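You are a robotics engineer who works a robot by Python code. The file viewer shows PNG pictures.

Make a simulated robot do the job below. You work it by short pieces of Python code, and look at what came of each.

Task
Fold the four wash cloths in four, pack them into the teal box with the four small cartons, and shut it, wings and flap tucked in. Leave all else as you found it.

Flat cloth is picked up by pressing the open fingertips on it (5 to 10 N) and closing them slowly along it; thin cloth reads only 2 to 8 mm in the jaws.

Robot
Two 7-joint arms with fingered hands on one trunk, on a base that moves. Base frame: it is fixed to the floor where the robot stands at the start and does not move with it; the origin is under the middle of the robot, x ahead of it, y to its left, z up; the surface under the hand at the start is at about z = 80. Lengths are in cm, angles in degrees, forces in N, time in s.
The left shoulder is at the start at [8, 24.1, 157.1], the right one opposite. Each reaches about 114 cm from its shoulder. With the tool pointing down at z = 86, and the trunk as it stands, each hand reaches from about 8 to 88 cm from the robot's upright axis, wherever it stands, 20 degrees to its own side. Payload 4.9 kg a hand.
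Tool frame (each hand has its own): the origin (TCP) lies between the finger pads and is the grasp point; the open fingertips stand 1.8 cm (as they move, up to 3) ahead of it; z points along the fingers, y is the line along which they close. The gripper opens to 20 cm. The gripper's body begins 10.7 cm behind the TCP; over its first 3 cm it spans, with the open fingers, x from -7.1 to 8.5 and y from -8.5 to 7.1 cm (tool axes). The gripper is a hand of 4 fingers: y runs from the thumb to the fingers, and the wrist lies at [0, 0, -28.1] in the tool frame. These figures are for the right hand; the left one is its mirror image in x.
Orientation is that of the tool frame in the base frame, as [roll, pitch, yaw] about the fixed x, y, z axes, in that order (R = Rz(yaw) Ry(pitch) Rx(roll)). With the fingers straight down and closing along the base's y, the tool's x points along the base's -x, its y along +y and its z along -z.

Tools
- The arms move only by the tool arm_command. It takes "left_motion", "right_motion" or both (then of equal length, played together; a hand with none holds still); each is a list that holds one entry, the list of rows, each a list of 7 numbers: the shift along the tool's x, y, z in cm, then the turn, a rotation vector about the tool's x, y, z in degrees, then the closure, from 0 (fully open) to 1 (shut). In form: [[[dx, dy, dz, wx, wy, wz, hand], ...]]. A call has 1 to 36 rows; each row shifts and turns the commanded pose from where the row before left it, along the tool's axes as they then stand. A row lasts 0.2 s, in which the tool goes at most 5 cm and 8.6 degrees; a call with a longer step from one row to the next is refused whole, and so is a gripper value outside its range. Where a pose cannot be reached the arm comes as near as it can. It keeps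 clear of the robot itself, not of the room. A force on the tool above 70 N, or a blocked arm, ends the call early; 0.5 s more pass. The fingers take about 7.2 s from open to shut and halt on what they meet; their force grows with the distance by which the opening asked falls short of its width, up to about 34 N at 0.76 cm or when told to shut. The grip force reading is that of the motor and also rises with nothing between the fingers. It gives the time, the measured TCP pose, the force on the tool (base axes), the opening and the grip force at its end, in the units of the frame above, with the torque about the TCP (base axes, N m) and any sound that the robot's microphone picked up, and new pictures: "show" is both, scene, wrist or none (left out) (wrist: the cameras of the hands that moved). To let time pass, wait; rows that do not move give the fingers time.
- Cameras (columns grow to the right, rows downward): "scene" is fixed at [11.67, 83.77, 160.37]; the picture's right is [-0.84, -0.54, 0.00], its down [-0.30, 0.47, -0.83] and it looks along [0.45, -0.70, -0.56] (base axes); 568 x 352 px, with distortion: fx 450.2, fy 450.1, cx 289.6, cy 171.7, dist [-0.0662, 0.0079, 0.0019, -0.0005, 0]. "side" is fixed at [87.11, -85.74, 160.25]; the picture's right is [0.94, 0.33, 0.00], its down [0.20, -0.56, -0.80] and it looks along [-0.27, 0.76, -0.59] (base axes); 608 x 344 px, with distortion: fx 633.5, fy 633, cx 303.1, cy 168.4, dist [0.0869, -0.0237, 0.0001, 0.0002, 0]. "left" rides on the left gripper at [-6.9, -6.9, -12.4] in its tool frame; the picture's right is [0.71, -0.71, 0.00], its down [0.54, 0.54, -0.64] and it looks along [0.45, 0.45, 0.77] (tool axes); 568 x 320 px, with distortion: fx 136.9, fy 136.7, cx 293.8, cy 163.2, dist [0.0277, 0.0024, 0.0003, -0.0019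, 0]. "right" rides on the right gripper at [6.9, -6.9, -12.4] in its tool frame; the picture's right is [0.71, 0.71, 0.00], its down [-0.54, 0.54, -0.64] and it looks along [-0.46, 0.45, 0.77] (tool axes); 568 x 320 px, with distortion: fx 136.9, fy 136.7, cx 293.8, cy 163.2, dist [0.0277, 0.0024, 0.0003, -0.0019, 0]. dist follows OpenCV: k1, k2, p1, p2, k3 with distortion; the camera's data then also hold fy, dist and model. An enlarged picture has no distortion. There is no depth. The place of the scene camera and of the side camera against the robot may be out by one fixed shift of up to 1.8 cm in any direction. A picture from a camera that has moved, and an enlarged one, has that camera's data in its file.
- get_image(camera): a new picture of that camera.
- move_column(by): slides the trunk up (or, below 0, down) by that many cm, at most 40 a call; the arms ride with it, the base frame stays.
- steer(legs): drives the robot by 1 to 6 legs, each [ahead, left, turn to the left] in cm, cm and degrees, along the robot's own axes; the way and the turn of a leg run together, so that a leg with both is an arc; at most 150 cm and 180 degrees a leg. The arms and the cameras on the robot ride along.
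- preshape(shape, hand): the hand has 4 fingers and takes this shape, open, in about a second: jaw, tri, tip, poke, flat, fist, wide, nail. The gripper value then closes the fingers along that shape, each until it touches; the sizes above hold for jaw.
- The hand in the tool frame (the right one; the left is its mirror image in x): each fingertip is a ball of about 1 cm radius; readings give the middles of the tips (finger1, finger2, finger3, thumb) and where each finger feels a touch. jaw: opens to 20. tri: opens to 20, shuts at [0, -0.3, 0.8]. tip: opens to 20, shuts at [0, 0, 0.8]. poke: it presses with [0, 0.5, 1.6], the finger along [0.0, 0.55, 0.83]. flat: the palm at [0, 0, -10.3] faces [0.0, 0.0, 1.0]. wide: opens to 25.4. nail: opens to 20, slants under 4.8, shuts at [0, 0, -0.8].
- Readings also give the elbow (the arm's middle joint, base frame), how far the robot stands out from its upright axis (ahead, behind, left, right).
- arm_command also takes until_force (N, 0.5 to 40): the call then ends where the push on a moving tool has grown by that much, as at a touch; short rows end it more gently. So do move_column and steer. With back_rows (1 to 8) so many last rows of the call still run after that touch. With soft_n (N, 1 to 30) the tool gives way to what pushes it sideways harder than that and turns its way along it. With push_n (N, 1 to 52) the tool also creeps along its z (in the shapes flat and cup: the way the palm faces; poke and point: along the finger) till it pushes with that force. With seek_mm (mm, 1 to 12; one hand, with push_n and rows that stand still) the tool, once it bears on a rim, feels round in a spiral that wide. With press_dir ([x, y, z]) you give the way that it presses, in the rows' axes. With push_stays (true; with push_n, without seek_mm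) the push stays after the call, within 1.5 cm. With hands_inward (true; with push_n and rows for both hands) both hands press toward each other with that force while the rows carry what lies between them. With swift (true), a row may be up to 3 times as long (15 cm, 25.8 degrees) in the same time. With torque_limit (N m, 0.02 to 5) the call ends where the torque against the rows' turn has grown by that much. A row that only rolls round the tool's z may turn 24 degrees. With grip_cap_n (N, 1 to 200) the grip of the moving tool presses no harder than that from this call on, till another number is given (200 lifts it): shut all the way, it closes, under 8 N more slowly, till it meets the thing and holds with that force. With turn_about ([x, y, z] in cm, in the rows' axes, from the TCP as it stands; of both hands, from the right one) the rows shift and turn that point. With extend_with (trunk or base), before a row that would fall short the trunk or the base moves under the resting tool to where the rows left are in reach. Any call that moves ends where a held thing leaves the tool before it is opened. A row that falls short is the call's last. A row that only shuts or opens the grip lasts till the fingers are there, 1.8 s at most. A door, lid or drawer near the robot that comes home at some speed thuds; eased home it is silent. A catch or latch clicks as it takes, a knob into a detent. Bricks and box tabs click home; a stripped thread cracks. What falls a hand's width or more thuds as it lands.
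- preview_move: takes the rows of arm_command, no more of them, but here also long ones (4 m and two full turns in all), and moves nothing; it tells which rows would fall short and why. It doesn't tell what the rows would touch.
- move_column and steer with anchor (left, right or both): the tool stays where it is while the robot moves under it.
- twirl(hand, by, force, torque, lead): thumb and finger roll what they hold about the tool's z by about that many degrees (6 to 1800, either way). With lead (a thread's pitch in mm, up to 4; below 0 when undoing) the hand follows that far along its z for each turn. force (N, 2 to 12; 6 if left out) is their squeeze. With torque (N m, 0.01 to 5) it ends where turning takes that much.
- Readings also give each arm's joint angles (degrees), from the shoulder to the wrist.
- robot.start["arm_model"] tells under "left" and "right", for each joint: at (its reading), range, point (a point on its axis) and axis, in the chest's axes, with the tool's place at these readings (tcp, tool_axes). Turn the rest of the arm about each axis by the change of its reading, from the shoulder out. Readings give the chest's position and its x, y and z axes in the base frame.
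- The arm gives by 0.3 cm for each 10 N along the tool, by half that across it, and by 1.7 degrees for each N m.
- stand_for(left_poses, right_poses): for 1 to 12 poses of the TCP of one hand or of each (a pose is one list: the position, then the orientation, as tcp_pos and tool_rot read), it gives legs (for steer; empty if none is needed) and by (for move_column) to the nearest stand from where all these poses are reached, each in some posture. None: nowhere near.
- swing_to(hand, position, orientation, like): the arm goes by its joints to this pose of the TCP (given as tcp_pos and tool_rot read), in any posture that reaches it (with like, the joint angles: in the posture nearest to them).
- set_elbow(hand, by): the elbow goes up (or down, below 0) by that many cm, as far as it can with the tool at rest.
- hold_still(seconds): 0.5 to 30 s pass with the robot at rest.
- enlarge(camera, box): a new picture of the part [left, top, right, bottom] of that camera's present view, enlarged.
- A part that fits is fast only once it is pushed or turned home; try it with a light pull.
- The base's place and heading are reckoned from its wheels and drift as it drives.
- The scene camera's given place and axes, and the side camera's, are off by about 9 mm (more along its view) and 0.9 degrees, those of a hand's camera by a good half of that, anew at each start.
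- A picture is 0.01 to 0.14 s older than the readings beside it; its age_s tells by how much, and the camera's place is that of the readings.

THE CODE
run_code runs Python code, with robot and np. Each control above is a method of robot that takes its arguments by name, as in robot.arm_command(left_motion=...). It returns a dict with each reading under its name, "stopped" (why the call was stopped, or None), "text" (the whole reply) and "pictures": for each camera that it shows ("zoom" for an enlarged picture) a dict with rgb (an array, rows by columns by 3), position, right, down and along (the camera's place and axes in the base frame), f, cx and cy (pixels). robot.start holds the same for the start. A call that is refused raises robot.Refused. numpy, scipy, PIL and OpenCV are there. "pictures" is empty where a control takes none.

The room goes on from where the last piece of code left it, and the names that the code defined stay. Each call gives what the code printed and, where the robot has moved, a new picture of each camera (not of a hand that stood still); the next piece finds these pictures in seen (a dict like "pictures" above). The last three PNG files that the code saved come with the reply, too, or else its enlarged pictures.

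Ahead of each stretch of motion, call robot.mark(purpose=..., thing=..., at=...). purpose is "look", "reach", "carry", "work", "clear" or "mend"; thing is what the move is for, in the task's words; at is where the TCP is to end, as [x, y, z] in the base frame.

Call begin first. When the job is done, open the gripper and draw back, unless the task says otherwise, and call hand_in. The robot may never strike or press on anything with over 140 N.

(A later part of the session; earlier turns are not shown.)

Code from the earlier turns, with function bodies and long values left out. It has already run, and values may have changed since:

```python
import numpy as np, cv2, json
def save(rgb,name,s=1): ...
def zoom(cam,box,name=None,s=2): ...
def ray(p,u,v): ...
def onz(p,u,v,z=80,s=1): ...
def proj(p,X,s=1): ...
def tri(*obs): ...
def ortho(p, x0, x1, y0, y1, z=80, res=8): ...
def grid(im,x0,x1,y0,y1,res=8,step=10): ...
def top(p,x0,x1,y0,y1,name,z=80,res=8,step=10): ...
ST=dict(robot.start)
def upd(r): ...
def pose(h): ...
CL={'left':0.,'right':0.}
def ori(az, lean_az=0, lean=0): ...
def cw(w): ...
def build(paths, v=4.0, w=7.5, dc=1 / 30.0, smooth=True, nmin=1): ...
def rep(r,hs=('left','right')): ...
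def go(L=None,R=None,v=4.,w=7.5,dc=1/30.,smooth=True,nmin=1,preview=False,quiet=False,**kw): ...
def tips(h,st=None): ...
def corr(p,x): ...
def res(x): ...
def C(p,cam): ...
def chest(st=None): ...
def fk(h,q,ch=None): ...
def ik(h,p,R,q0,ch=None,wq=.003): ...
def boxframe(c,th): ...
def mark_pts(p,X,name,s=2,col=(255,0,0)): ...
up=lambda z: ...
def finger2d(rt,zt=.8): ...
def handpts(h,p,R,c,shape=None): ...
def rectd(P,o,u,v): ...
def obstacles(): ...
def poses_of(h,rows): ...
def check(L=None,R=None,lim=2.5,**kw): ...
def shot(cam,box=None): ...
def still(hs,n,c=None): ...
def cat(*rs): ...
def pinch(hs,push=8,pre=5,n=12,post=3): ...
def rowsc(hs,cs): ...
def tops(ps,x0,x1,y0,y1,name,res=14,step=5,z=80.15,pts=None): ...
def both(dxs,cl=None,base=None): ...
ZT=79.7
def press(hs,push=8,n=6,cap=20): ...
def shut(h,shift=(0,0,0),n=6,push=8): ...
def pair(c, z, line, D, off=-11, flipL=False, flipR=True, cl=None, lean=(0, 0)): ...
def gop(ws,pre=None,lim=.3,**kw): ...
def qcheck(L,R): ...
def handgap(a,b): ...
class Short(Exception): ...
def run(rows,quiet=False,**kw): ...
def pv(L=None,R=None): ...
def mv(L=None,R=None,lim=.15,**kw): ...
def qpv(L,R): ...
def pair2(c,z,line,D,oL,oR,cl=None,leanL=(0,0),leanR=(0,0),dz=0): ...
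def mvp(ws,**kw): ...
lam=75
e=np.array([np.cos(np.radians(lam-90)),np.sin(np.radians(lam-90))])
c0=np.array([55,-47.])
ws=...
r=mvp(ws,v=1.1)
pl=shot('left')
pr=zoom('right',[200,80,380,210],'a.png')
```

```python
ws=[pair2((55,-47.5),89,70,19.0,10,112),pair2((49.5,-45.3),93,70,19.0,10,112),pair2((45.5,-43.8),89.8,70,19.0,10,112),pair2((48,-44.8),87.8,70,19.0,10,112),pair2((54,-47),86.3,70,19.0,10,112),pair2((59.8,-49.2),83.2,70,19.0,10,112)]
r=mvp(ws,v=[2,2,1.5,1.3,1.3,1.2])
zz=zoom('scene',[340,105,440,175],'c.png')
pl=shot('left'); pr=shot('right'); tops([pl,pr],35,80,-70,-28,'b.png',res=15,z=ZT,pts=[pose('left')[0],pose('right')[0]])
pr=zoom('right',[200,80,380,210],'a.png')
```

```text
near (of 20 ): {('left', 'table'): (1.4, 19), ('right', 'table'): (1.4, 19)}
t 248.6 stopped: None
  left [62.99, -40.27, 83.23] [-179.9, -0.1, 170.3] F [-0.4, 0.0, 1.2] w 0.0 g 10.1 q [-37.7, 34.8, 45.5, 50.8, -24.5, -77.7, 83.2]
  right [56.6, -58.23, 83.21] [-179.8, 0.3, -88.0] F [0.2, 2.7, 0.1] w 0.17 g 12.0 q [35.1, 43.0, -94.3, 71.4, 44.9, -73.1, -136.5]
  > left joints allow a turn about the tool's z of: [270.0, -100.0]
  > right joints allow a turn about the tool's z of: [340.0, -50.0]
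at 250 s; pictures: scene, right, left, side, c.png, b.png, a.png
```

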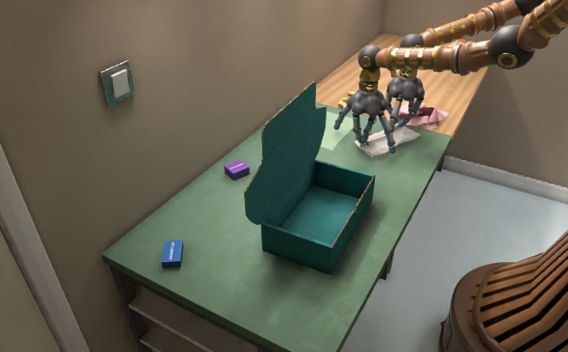

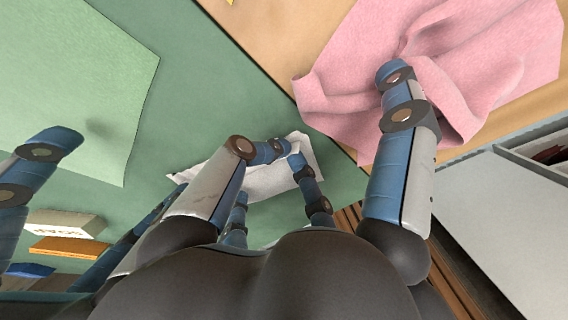

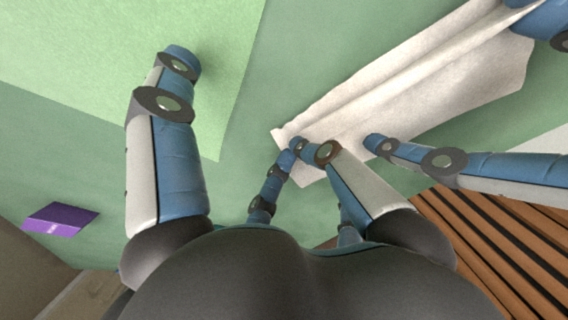

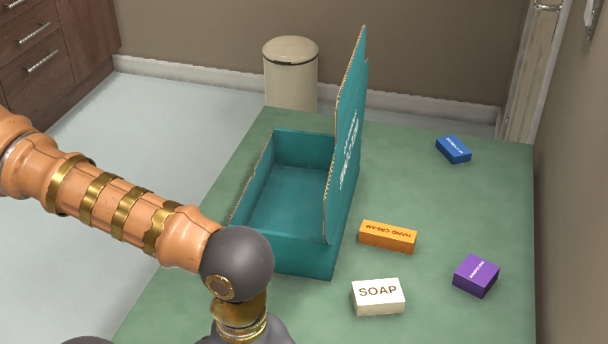

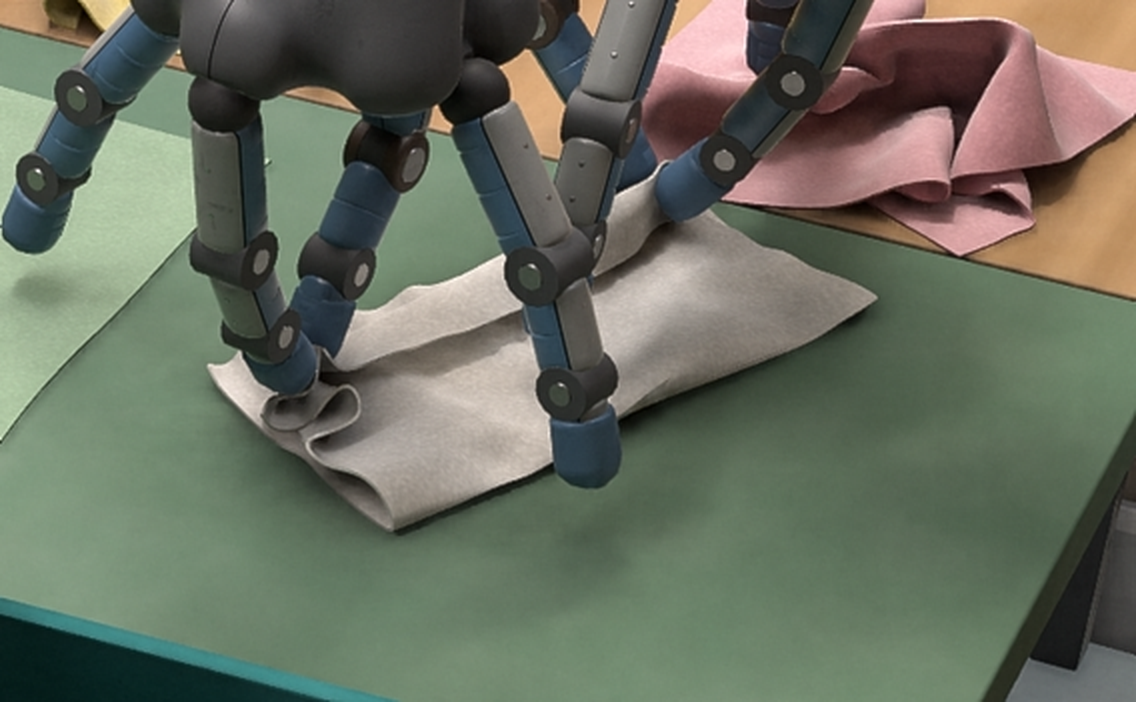

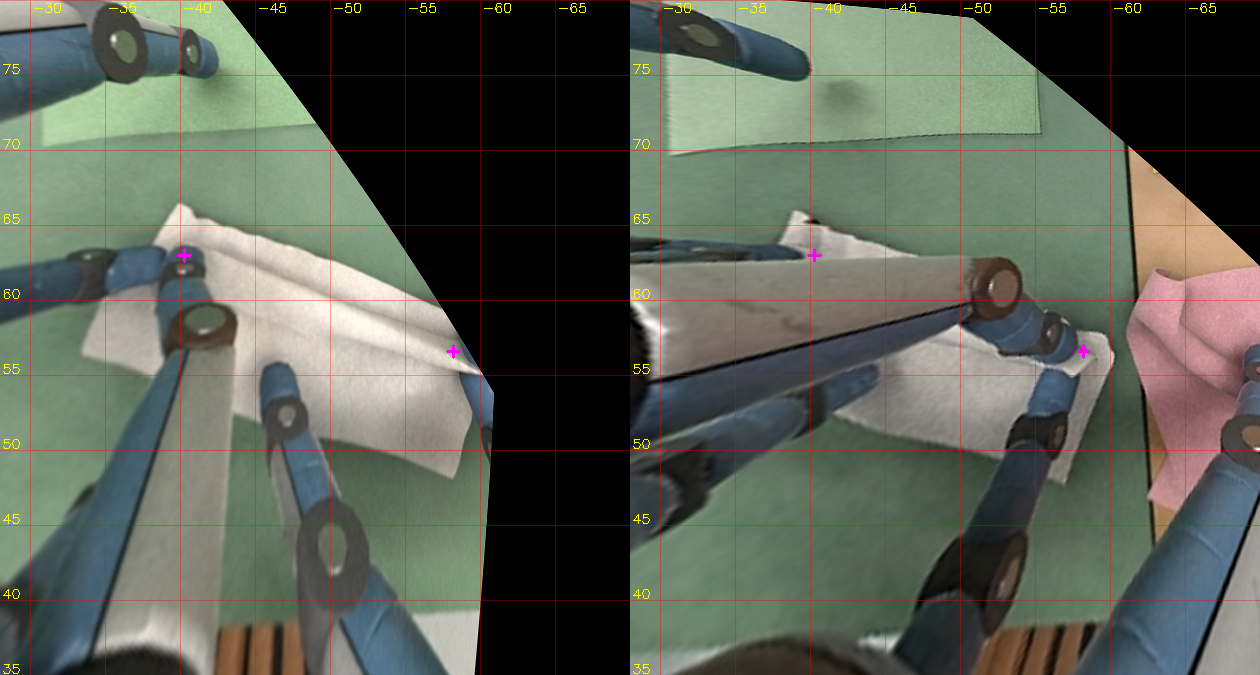

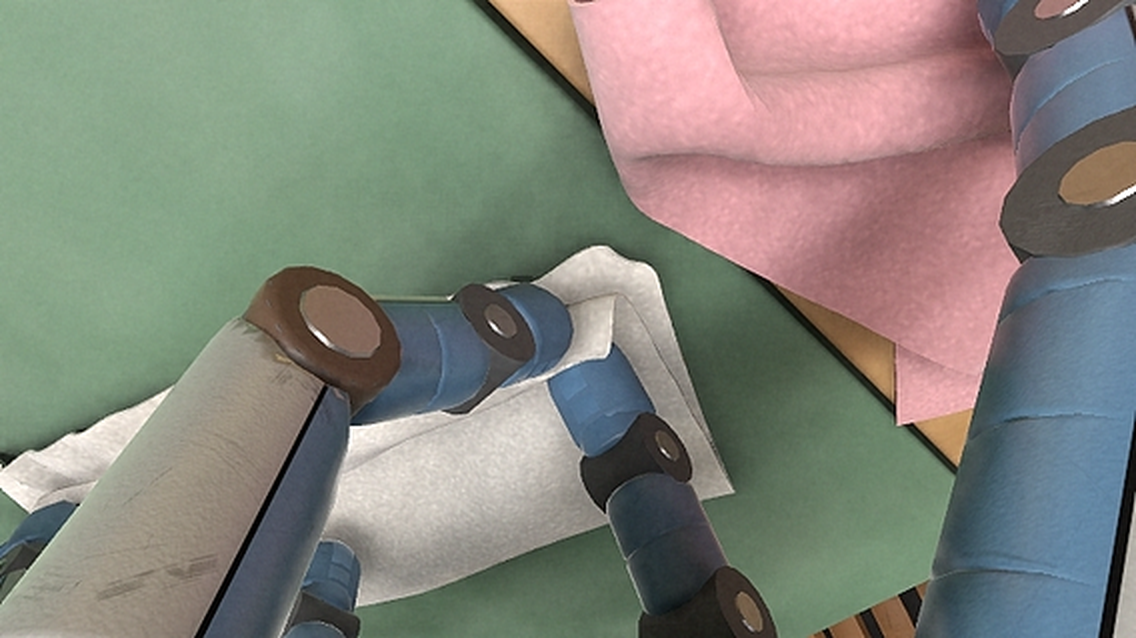

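```python
robot.mark(purpose='clear',thing='white wash cloth',at=[58,-58,92])
pL,pR=pose('left')[0],pose('right')[0]; e3=np.array([.94,-.34,0]); d3=np.array([.34,.94,0])
L=[(pL+.7*d3,None,cw(2.5)),(pL+1.5*e3+2*d3+up(1),None,cw(4)),(pL+1.5*e3+4*d3+up(9),None,cw(5))]
R=[(pR+.8*e3,None,cw(2.5)),(pR+3*e3-.5*d3+up(.8),None,cw(4)),(pR+3*e3-3*d3+up(9),None,cw(5))]
r=mv(L,R,v=[.5,.8,2.5])
zz=zoom('scene',[340,105,440,175],'c.png')
pl=shot('left'); pr=shot('right'); tops([pl,pr],35,80,-70,-28,'b.png',res=15,z=ZT)
pr=zoom('right',[170,100,340,230],'a.png')
```

```text
near (of 7 ): {('left', 'table'): (1.5, 0), ('right', 'table'): (1.4, 0), 'hands': (2.0, 0)}
t 254.1 stopped: None
  left [65.81, -36.92, 92.25] [180.0, 0.0, 170.3] F [2.3, 1.4, -0.7] w 5.13 g 0.1 q [-37.7, 36.7, 46.6, 62.4, -25.6, -89.3, 77.5]
  right [58.24, -61.97, 92.31] [-179.8, 0.2, -88.0] F [-0.4, -0.5, -0.7] w 5.07 g 0.0 q [41.9, 47.6, -93.1, 82.8, 47.7, -82.4, -136.6]
  > left joints allow a turn about the tool's z of: [270.0, -110.0]
  > right joints allow a turn about the tool's z of: [340.0, -50.0]
at 254 s; pictures: scene, right, left, side, c.png, b.png, a.png
```

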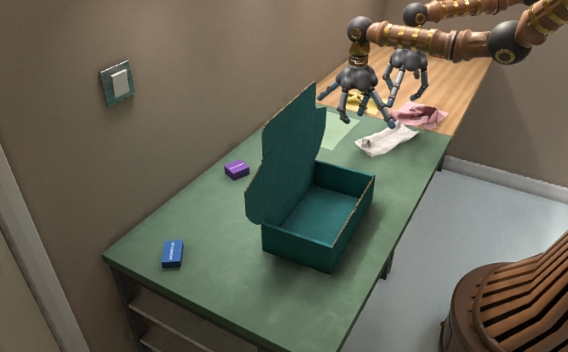

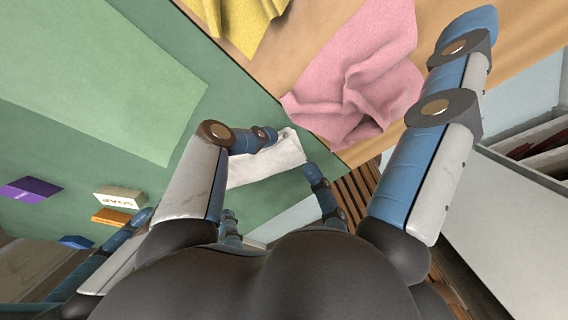

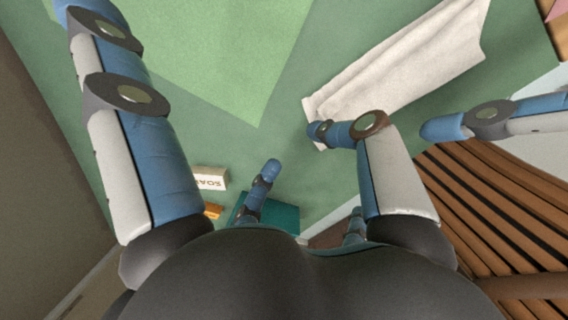

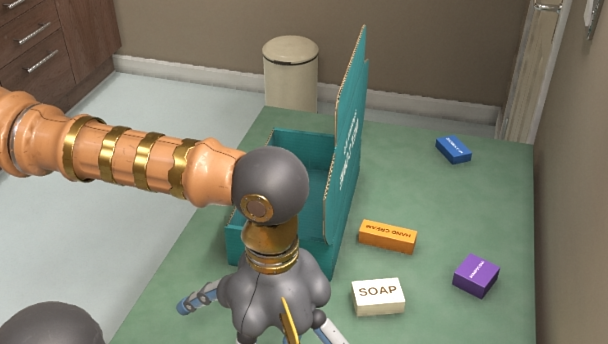

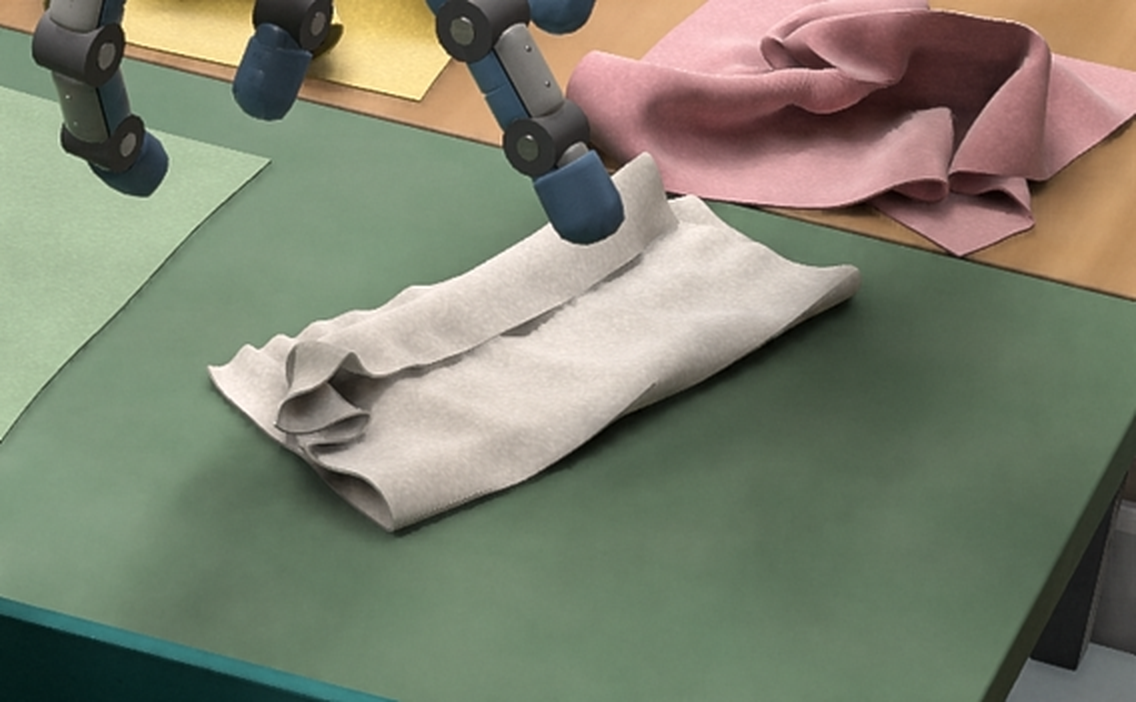

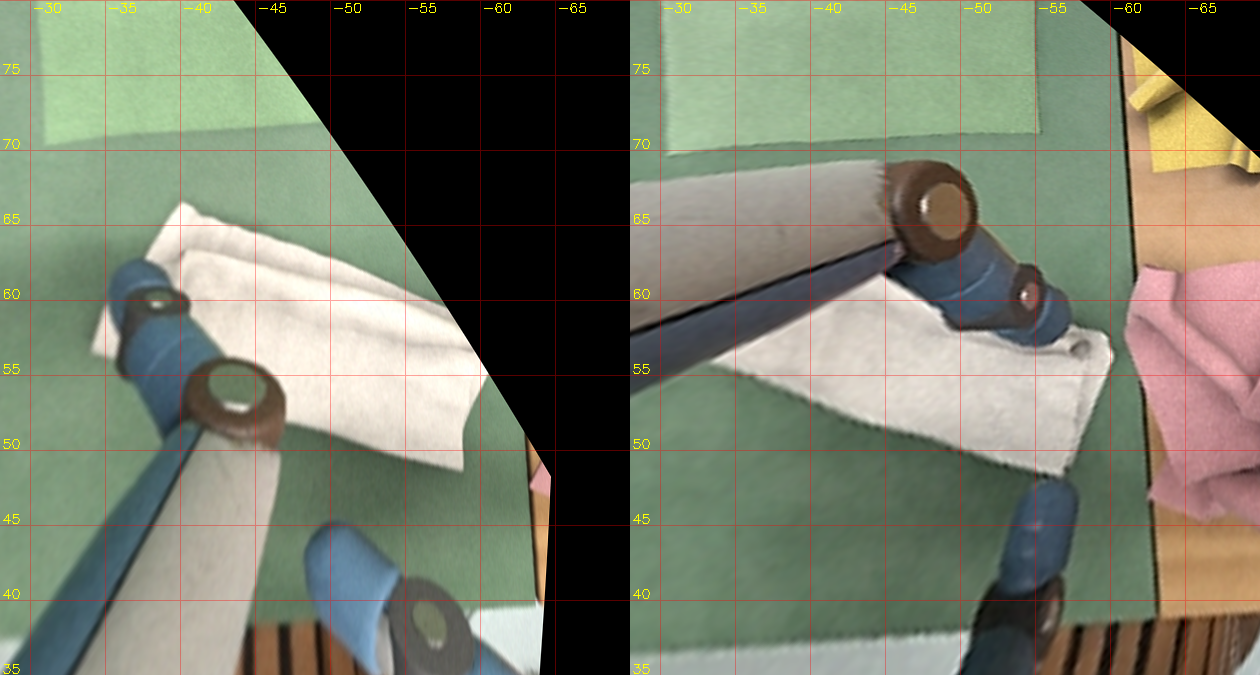

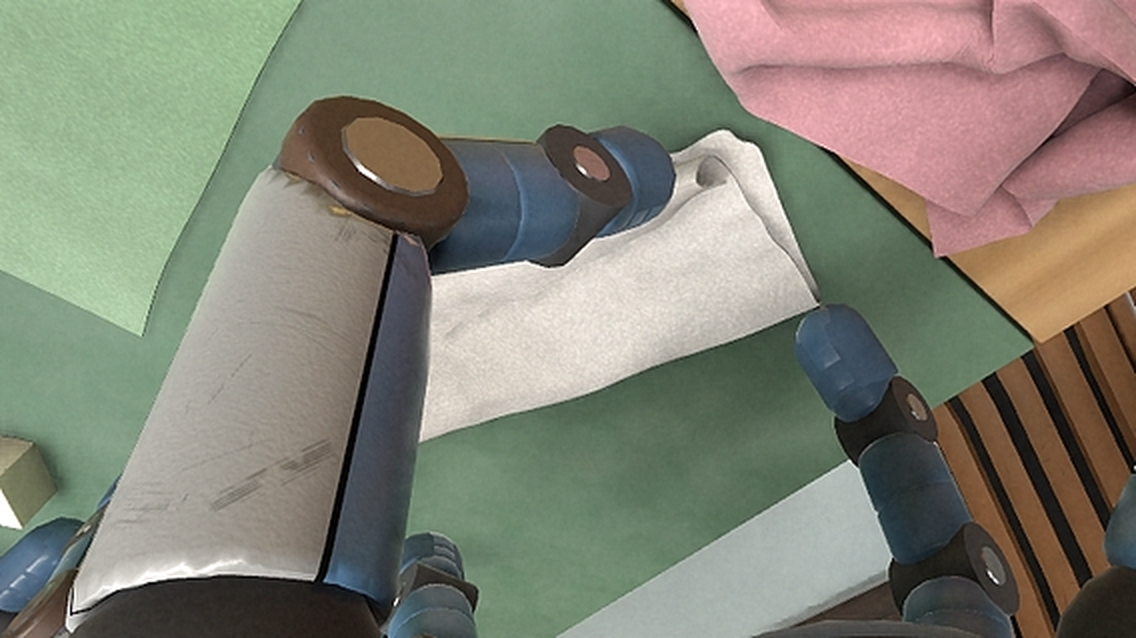

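```python
import inspect
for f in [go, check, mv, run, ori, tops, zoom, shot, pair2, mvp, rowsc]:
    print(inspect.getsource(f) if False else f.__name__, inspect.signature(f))
pl=shot('left'); pr=shot('right'); ps=shot('scene'); pd=shot('side')
from PIL import Image
Image.fromarray(ps['rgb']).resize((1136,704),Image.LANCZOS).save('scene_now.png')
Image.fromarray(pd['rgb']).resize((1216,688),Image.LANCZOS).save('side_now.png')
tops([pl,pr],35,100,-85,-20,'tops_now',8)
print(ST.keys())
```

```text
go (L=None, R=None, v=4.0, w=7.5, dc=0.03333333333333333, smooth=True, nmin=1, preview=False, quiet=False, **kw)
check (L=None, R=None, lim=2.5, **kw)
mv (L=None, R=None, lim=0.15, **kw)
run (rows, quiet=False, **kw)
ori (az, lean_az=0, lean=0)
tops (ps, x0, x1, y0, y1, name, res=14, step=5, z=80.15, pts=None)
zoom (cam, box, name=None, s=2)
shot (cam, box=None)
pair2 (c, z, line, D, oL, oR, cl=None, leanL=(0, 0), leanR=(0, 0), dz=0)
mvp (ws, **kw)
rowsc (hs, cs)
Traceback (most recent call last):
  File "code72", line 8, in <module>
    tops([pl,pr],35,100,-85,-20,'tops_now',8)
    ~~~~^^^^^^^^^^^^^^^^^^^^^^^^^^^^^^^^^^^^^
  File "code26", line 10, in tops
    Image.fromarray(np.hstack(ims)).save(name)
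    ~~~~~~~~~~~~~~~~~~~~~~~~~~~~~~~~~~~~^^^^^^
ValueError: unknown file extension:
at 254 s; pictures: scene_now.png, side_now.png
```

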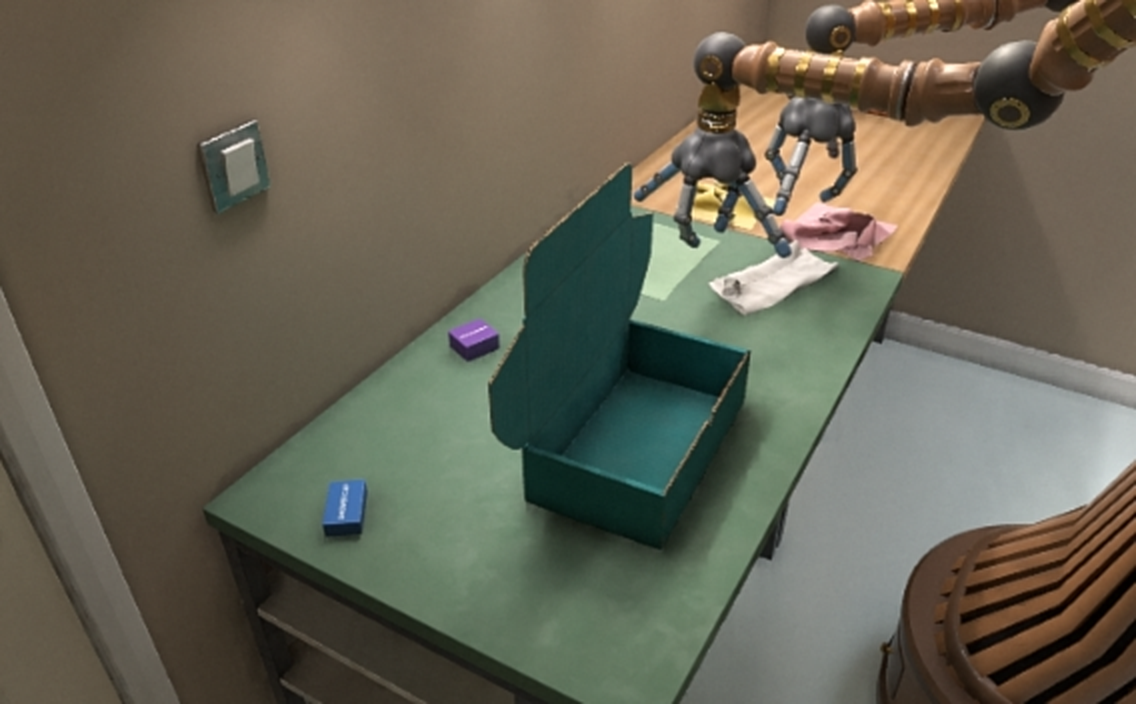

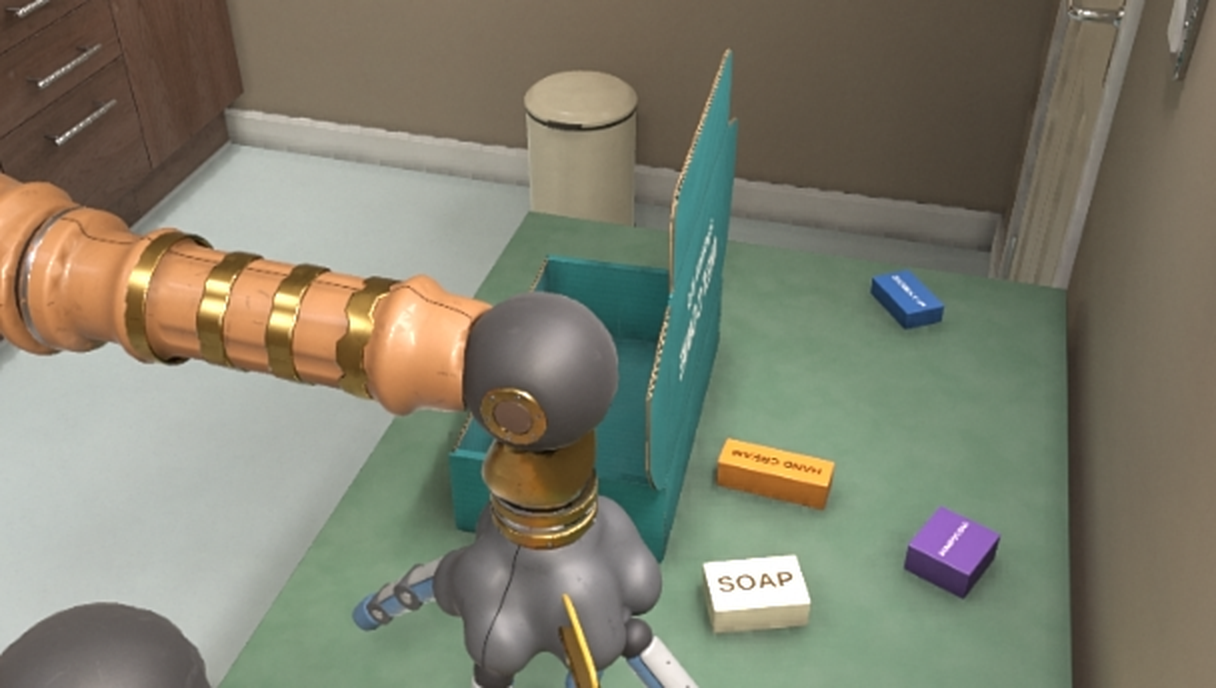

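```python
tops([pl,pr],40,75,-70,-25,'tops_now.png',14,z=ZT)
zs=zoom('scene',[340,105,440,175],'zs.png')
Image.fromarray(pl['rgb']).resize((1136,640),Image.LANCZOS).save('left_now.png')
print(ST.keys()); print(pose('left')[0],pose('right')[0]); print(tips('left'))
```

```text
dict_keys(['stopped', 'text', 't', 'left_tcp_pos', 'left_tool_rot', 'left_ft_force', 'left_wrist_torque', 'left_width', 'left_gripper_force', 'left_shape', 'left_fingertips', 'left_joint angles', 'left_elbow', 'right_tcp_pos', 'right_tool_rot', 'right_ft_force', 'right_wrist_torque', 'right_width', 'right_gripper_force', 'right_shape', 'right_fingertips', 'right_joint angles', 'right_elbow', 'trunk travel left (down, up)', 'robot x, y, heading', 'stands out', 'chest position', 'chest axes', 'pictures', 'arm_model', 'left_touch', "left joints allow a turn about the tool's z of", "right joints allow a turn about the tool's z of", 'left hand out of reach, approached as far as the arm can', 'left_mean force', 'right_mean force', 'stopped in row 13 (right hand)', 'right_touch', 'stopped in row 7 (left hand)', 'stopped in row 4 (left hand)', 'stopped in row 14 (right hand)', 'right hand out of reach, approached as far as the arm can', 'cut short'])
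[ 65.81 -36.92  92.25] [ 58.24 -61.97  92.31]
[[ 80.21 -39.41  93.57]
 [ 66.42 -33.51  91.5 ]
 [ 51.41 -34.31  93.58]
 [ 65.23 -40.37  91.42]]
at 254 s; pictures: tops_now.png, zs.png, left_now.png
```

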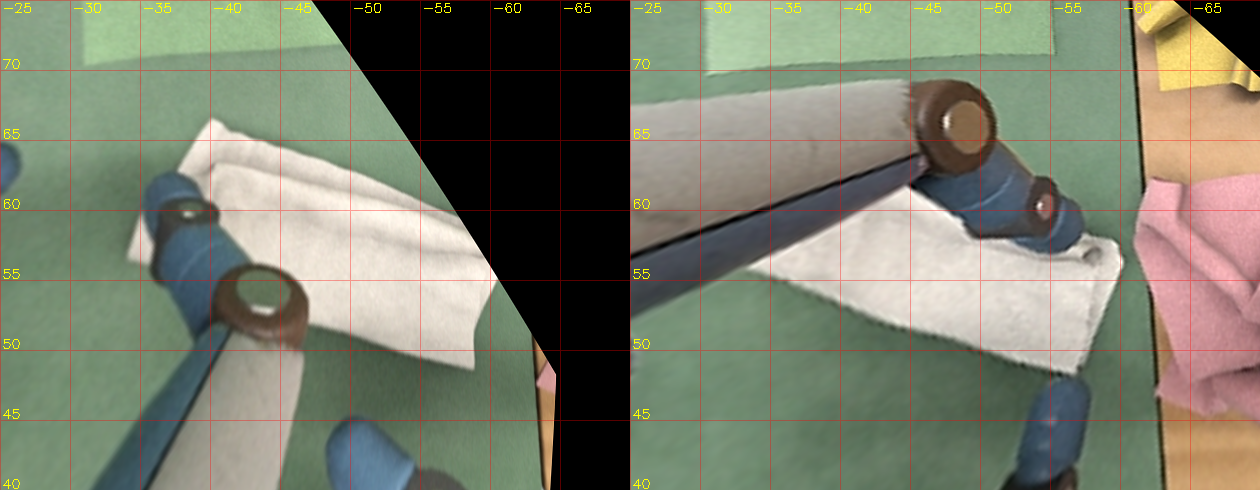

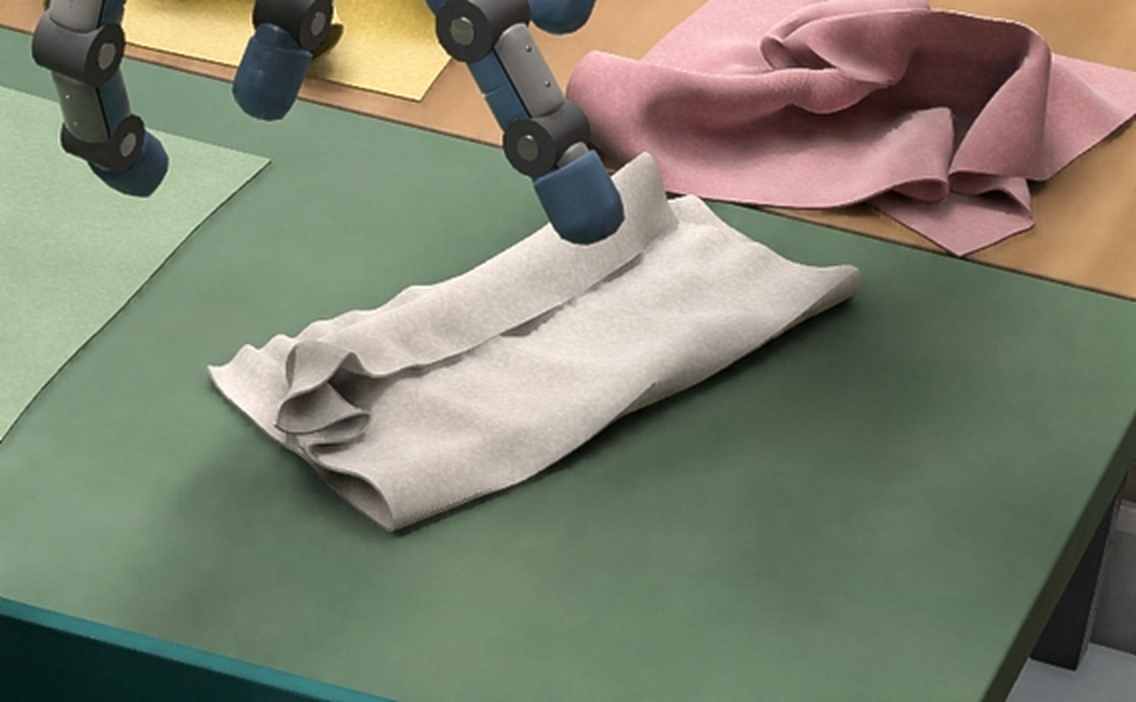

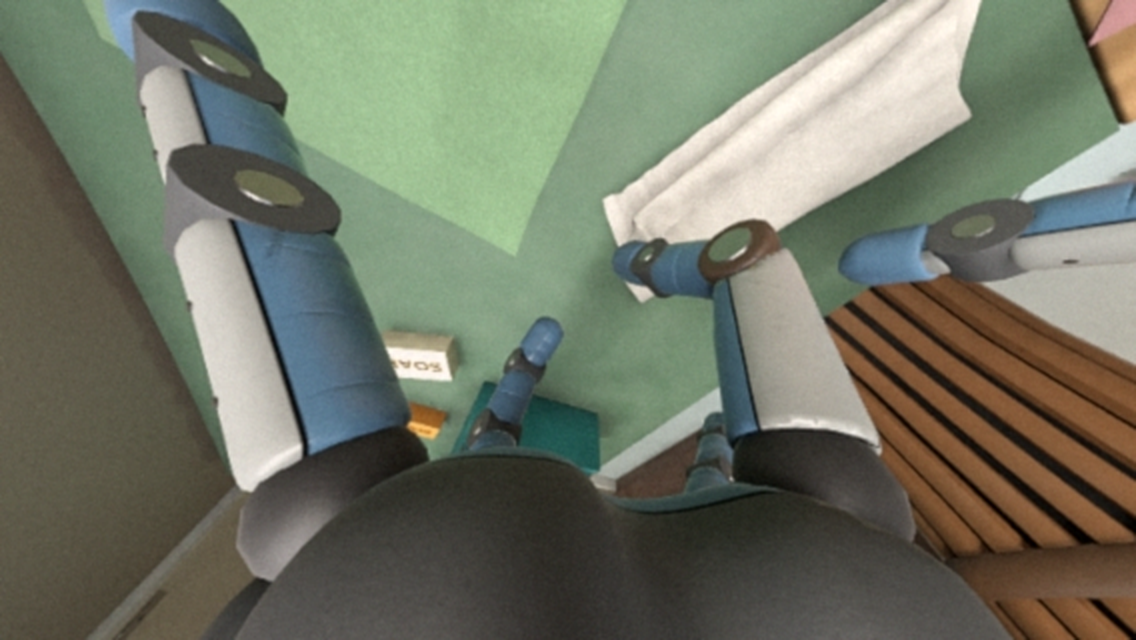

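```python
zs2=zoom('scene',[352,130,388,158],'zs2.png')
print(ST['stands out'], ST['trunk travel left (down, up)'], ST['robot x, y, heading'])
for j in robot.start['arm_model']['left'] if isinstance(robot.start['arm_model']['left'],list) else robot.start['arm_model']['left'].items(): print(j)
```

```text
[90.0, 30.0, 35.0, 52.0] [-60.7, 23.3] [-8.64, -45.91, 0.2]
('at', [-9.82, 21.19, 18.33, 95.67, -7.17, -115.52, 79.58])
('range', [[-107.0, 107.0], [-66.0, 124.0], [-147.0, 147.0], [2.0, 147.0], [-164.0, 164.0], [-115.0, 115.0], [-172.0, 172.0]])
('point', [[7.27, 24.21, 11.06], [7.32, 24.21, 0.03], [12.15, 23.37, -12.46], [27.26, 22.08, -40.16], [40.8, 24.06, -38.07], [65.61, 28.68, -25.8], [65.67, 28.67, -32.8]])
('axis', [[-0.0043, 0.0007, 1.0], [-0.1706, -0.9853, 0.0], [-0.3602, 0.0623, 0.9308], [0.1266, -0.9853, 0.115], [-0.8841, -0.1646, -0.4373], [0.1817, -0.9834, 0.0028], [-0.0076, 0.0014, 1.0]])
('slides', [False, False, False, False, False, False, False])
('tcp', [65.83, 28.64, -53.87])
('tool_axes', [[-1.0, -0.0009, -0.0076], [-0.0009, 1.0, -0.0014], [0.0076, -0.0014, -1.0]])
at 254 s; pictures: zs2.png
```

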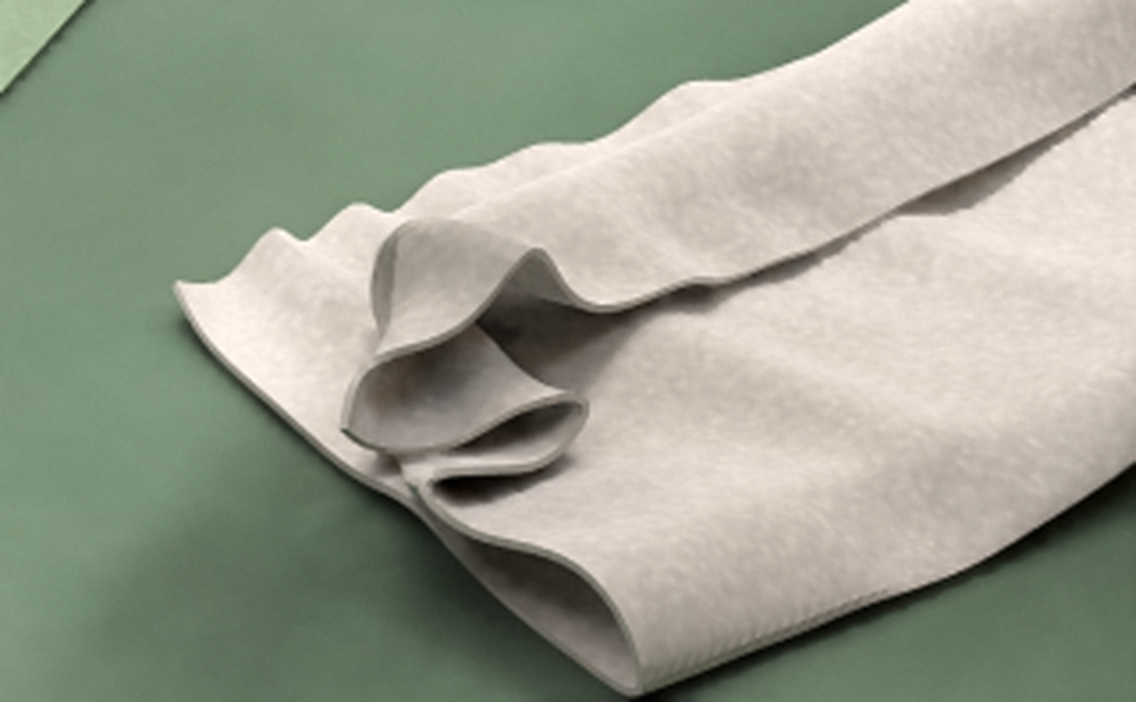

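```python
import inspect
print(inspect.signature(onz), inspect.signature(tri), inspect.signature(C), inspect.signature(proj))
off=np.array([-0.35,2.05,0])
c2=C(zs2,'scene'); c1=C(zs,'scene')
for nm,(u,v),zz in [('fold L',(635,692),ZT+.2),('bot corner L',(178,288),ZT+.6),('S1',(420,480),ZT+.6),('S2',(585,405),ZT+1.2),('S3',(345,430),ZT+1.5),('S4',(380,355),ZT+2.2),('top',(400,222),ZT+2),('bump',(540,250),ZT+2),('hemfree',(600,310),ZT+1),('hemfree2',(900,212),ZT+1),('hemfold',(800,62),ZT+1)]:
    print(nm,np.round(onz(c2,u,v,zz,2)+off,1))
for nm,(u,v),zz in [('fold R',(858,280),ZT+.5),('bot R',(690,197),ZT+.2),('stand corner',(650,152),ZT+3),('stand corner',(650,152),ZT+2),('hem R2',(680,222),ZT+1.5),('hemfree',(640,255),ZT+1)]:
    print(nm,np.round(onz(c1,u,v,zz,2)+off,1))
zr=zoom('right',[200,60,400,172],'zr.png')
zs3=zoom('scene',[382,112,418,140],'zs3.png')
Image.fromarray(pr['rgb']).resize((1136,640),Image.LANCZOS).save('right_now.png')
```

```text
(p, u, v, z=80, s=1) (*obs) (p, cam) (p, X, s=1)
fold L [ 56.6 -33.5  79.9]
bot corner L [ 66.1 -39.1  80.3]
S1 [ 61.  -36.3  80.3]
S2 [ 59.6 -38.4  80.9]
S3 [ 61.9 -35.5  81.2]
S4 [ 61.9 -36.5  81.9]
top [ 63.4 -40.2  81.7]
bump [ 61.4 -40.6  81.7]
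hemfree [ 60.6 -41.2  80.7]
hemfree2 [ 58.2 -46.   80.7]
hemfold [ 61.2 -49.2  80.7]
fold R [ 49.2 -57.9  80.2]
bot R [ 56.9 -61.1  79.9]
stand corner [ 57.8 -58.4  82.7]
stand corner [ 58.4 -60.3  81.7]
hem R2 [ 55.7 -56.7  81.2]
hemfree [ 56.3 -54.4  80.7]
at 254 s; pictures: zr.png, zs3.png, right_now.png
```

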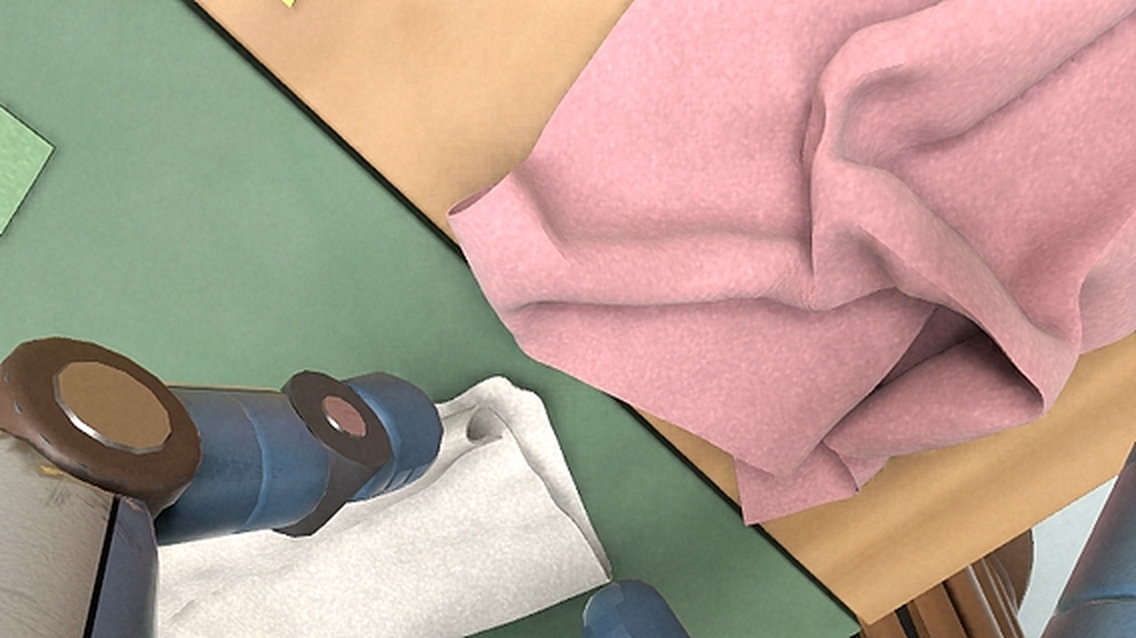

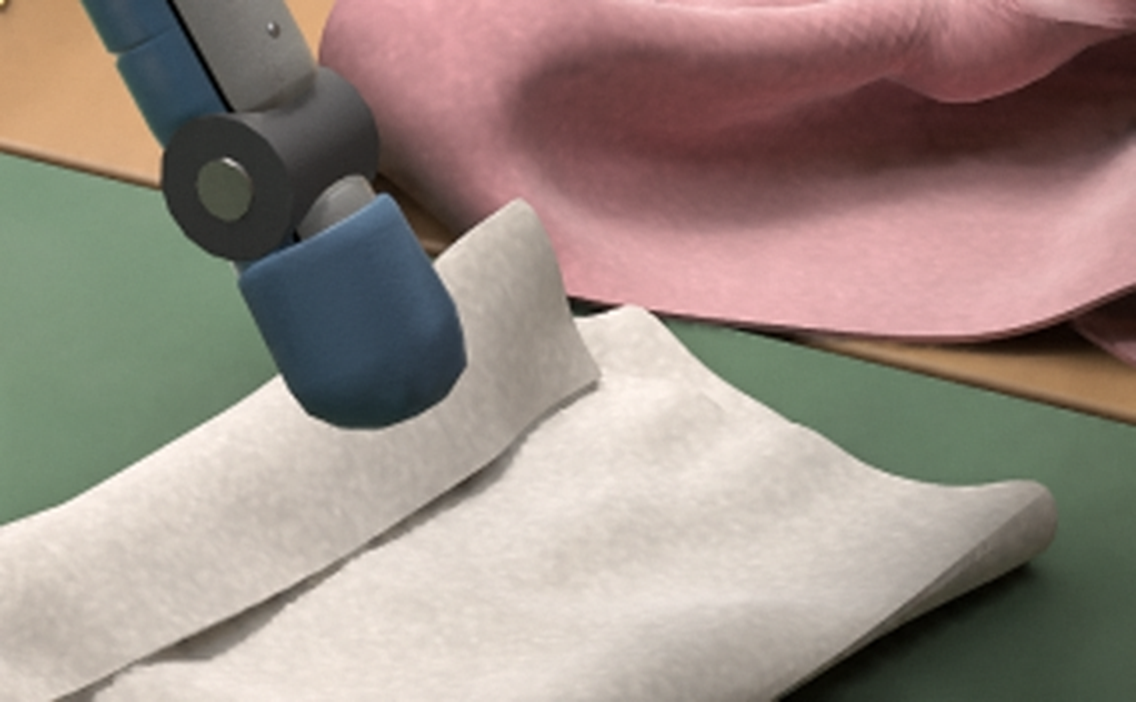

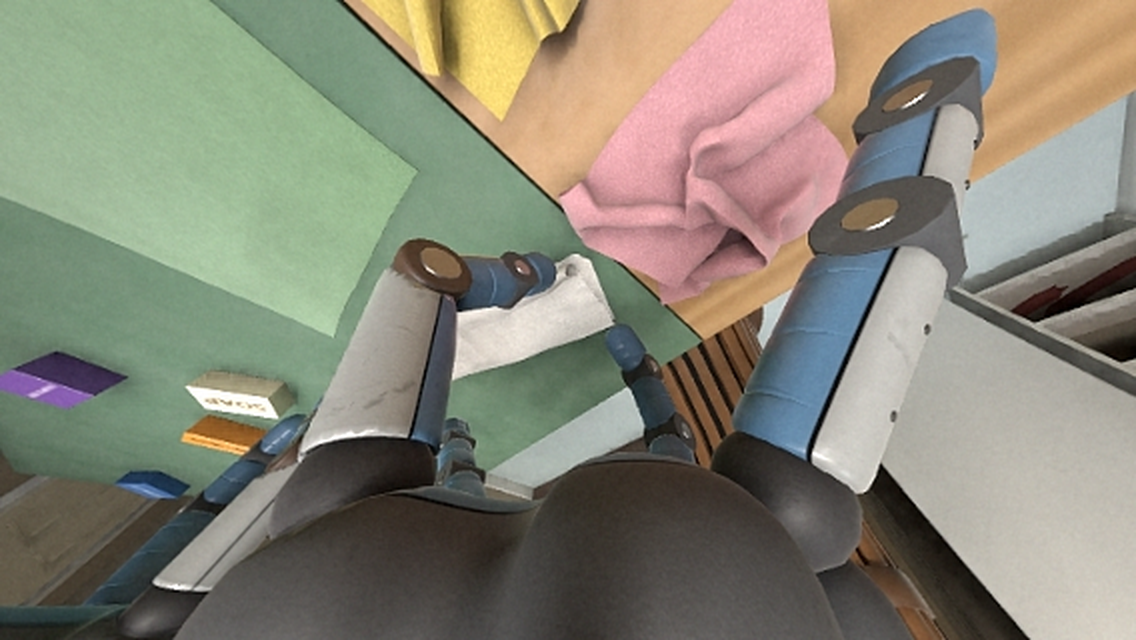

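```python
O=np.array([56.5,-33.7]); A_=np.array([0.947,-0.322]); D_=np.array([-0.322,-0.947])
def sp(a,s,z): 
    p=O+a*A_+s*D_; return np.array([p[0],p[1],z])
RL=ori(71)
cl=CL['left']
L=[(sp(3.0,4.3,86),RL,cl),(sp(3.0,4.3,83.0),RL,cl),(sp(4.0,4.3,82.35),RL,cl)]
pR,RR=pose('right')
R=[(np.array([55,-80,98.]),ori(170),CL['right']),(np.array([53,-88,99.]),ori(165),CL['right']),(np.array([53,-89,99.]),ori(165),CL['right'])]
print(check(L,R)); 
robot.mark(purpose='mend',thing='white wash cloth',at=list(sp(14.5,4.0,82.4)))
mv(L,R)
r=go([(sp(14.5,4.0,82.35),RL,cl)],None,v=1.0)
r=go([(sp(15.5,5.0,86),RL,cl)],None,v=2.5)
zs=zoom('scene',[340,105,440,175],'zs.png')
```

```text
near (of 16 ): {('left', 'table'): (0.5, 15)}
0.5
near (of 16 ): {('left', 'table'): (0.5, 15)}
t 256.4 stopped: None
  left [58.94, -39.0, 82.26] [179.8, -0.1, 160.8] F [1.6, 1.6, 1.2] w 5.13 g 0.0 q [-42.8, 27.8, 46.0, 60.6, -20.0, -81.1, 73.8]
  right [53.02, -88.98, 99.01] [-179.7, 0.1, -104.8] F [-0.6, -0.6, -0.6] w 5.07 g 0.1 q [73.9, 51.8, -95.5, 94.9, 51.2, -88.3, -141.5]
  > left joints allow a turn about the tool's z of: [260.0, -110.0]
  > right joints allow a turn about the tool's z of: [350.0, -40.0]
t 259.1 stopped: None
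  left [68.42, -41.94, 82.23] [-180.0, 0.2, 160.8] F [-0.2, 0.7, -1.2] w 5.13 g 0.1 q [-20.7, 51.0, 35.3, 12.4, -30.7, -60.9, 82.9]
  > left hand out of reach, approached as far as the arm can: row 11 (row 11: the arm is stretched; short by 0.4 cm and 0.0 degrees)
  > left joints allow a turn about the tool's z of: [250.0, -90.0]
Traceback (most recent call last):
  File "code76", line 12, in <module>
    r=go([(sp(14.5,4.0,82.35),RL,cl)],None,v=1.0)
  File "code6", line 71, in go
    return run(rows,quiet,**kw)
  File "code59", line 8, in run
    raise Short('fell short')
Short: fell short
at 259 s; pictures: scene, right, left, side
```

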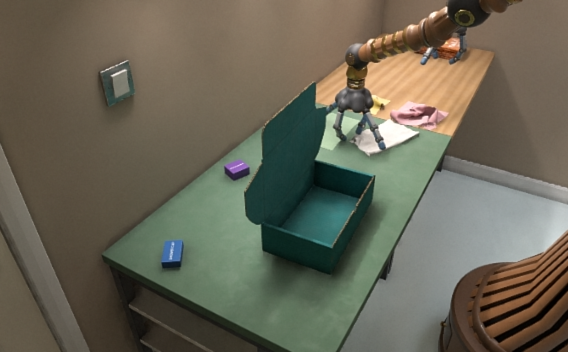

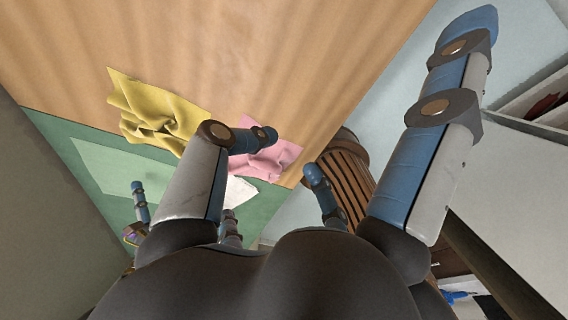

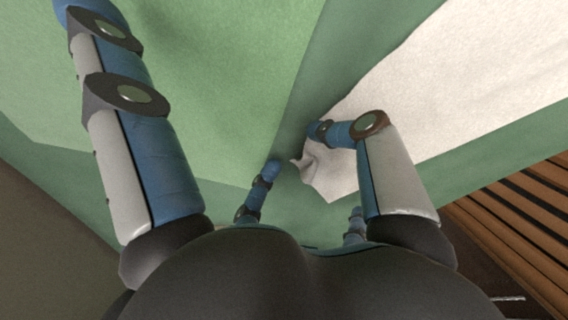

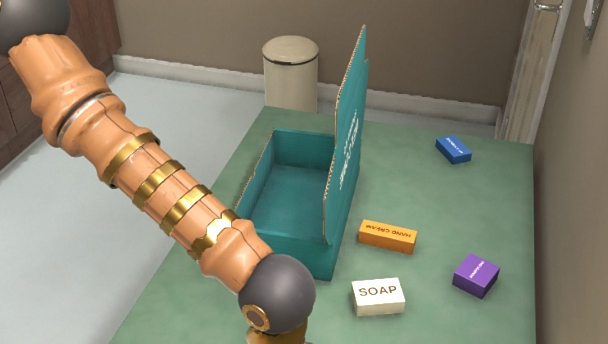

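```python
zs=zoom('scene',[340,105,440,175],'zs.png')
zl=zoom('left',[270,0,568,220],'zl.png')
pl=shot('left'); pr=shot('right')
tops([pl,pr],40,75,-70,-25,'tops_now.png',14,z=ZT)
```

```text
at 259 s; pictures: zs.png, zl.png, tops_now.png
```

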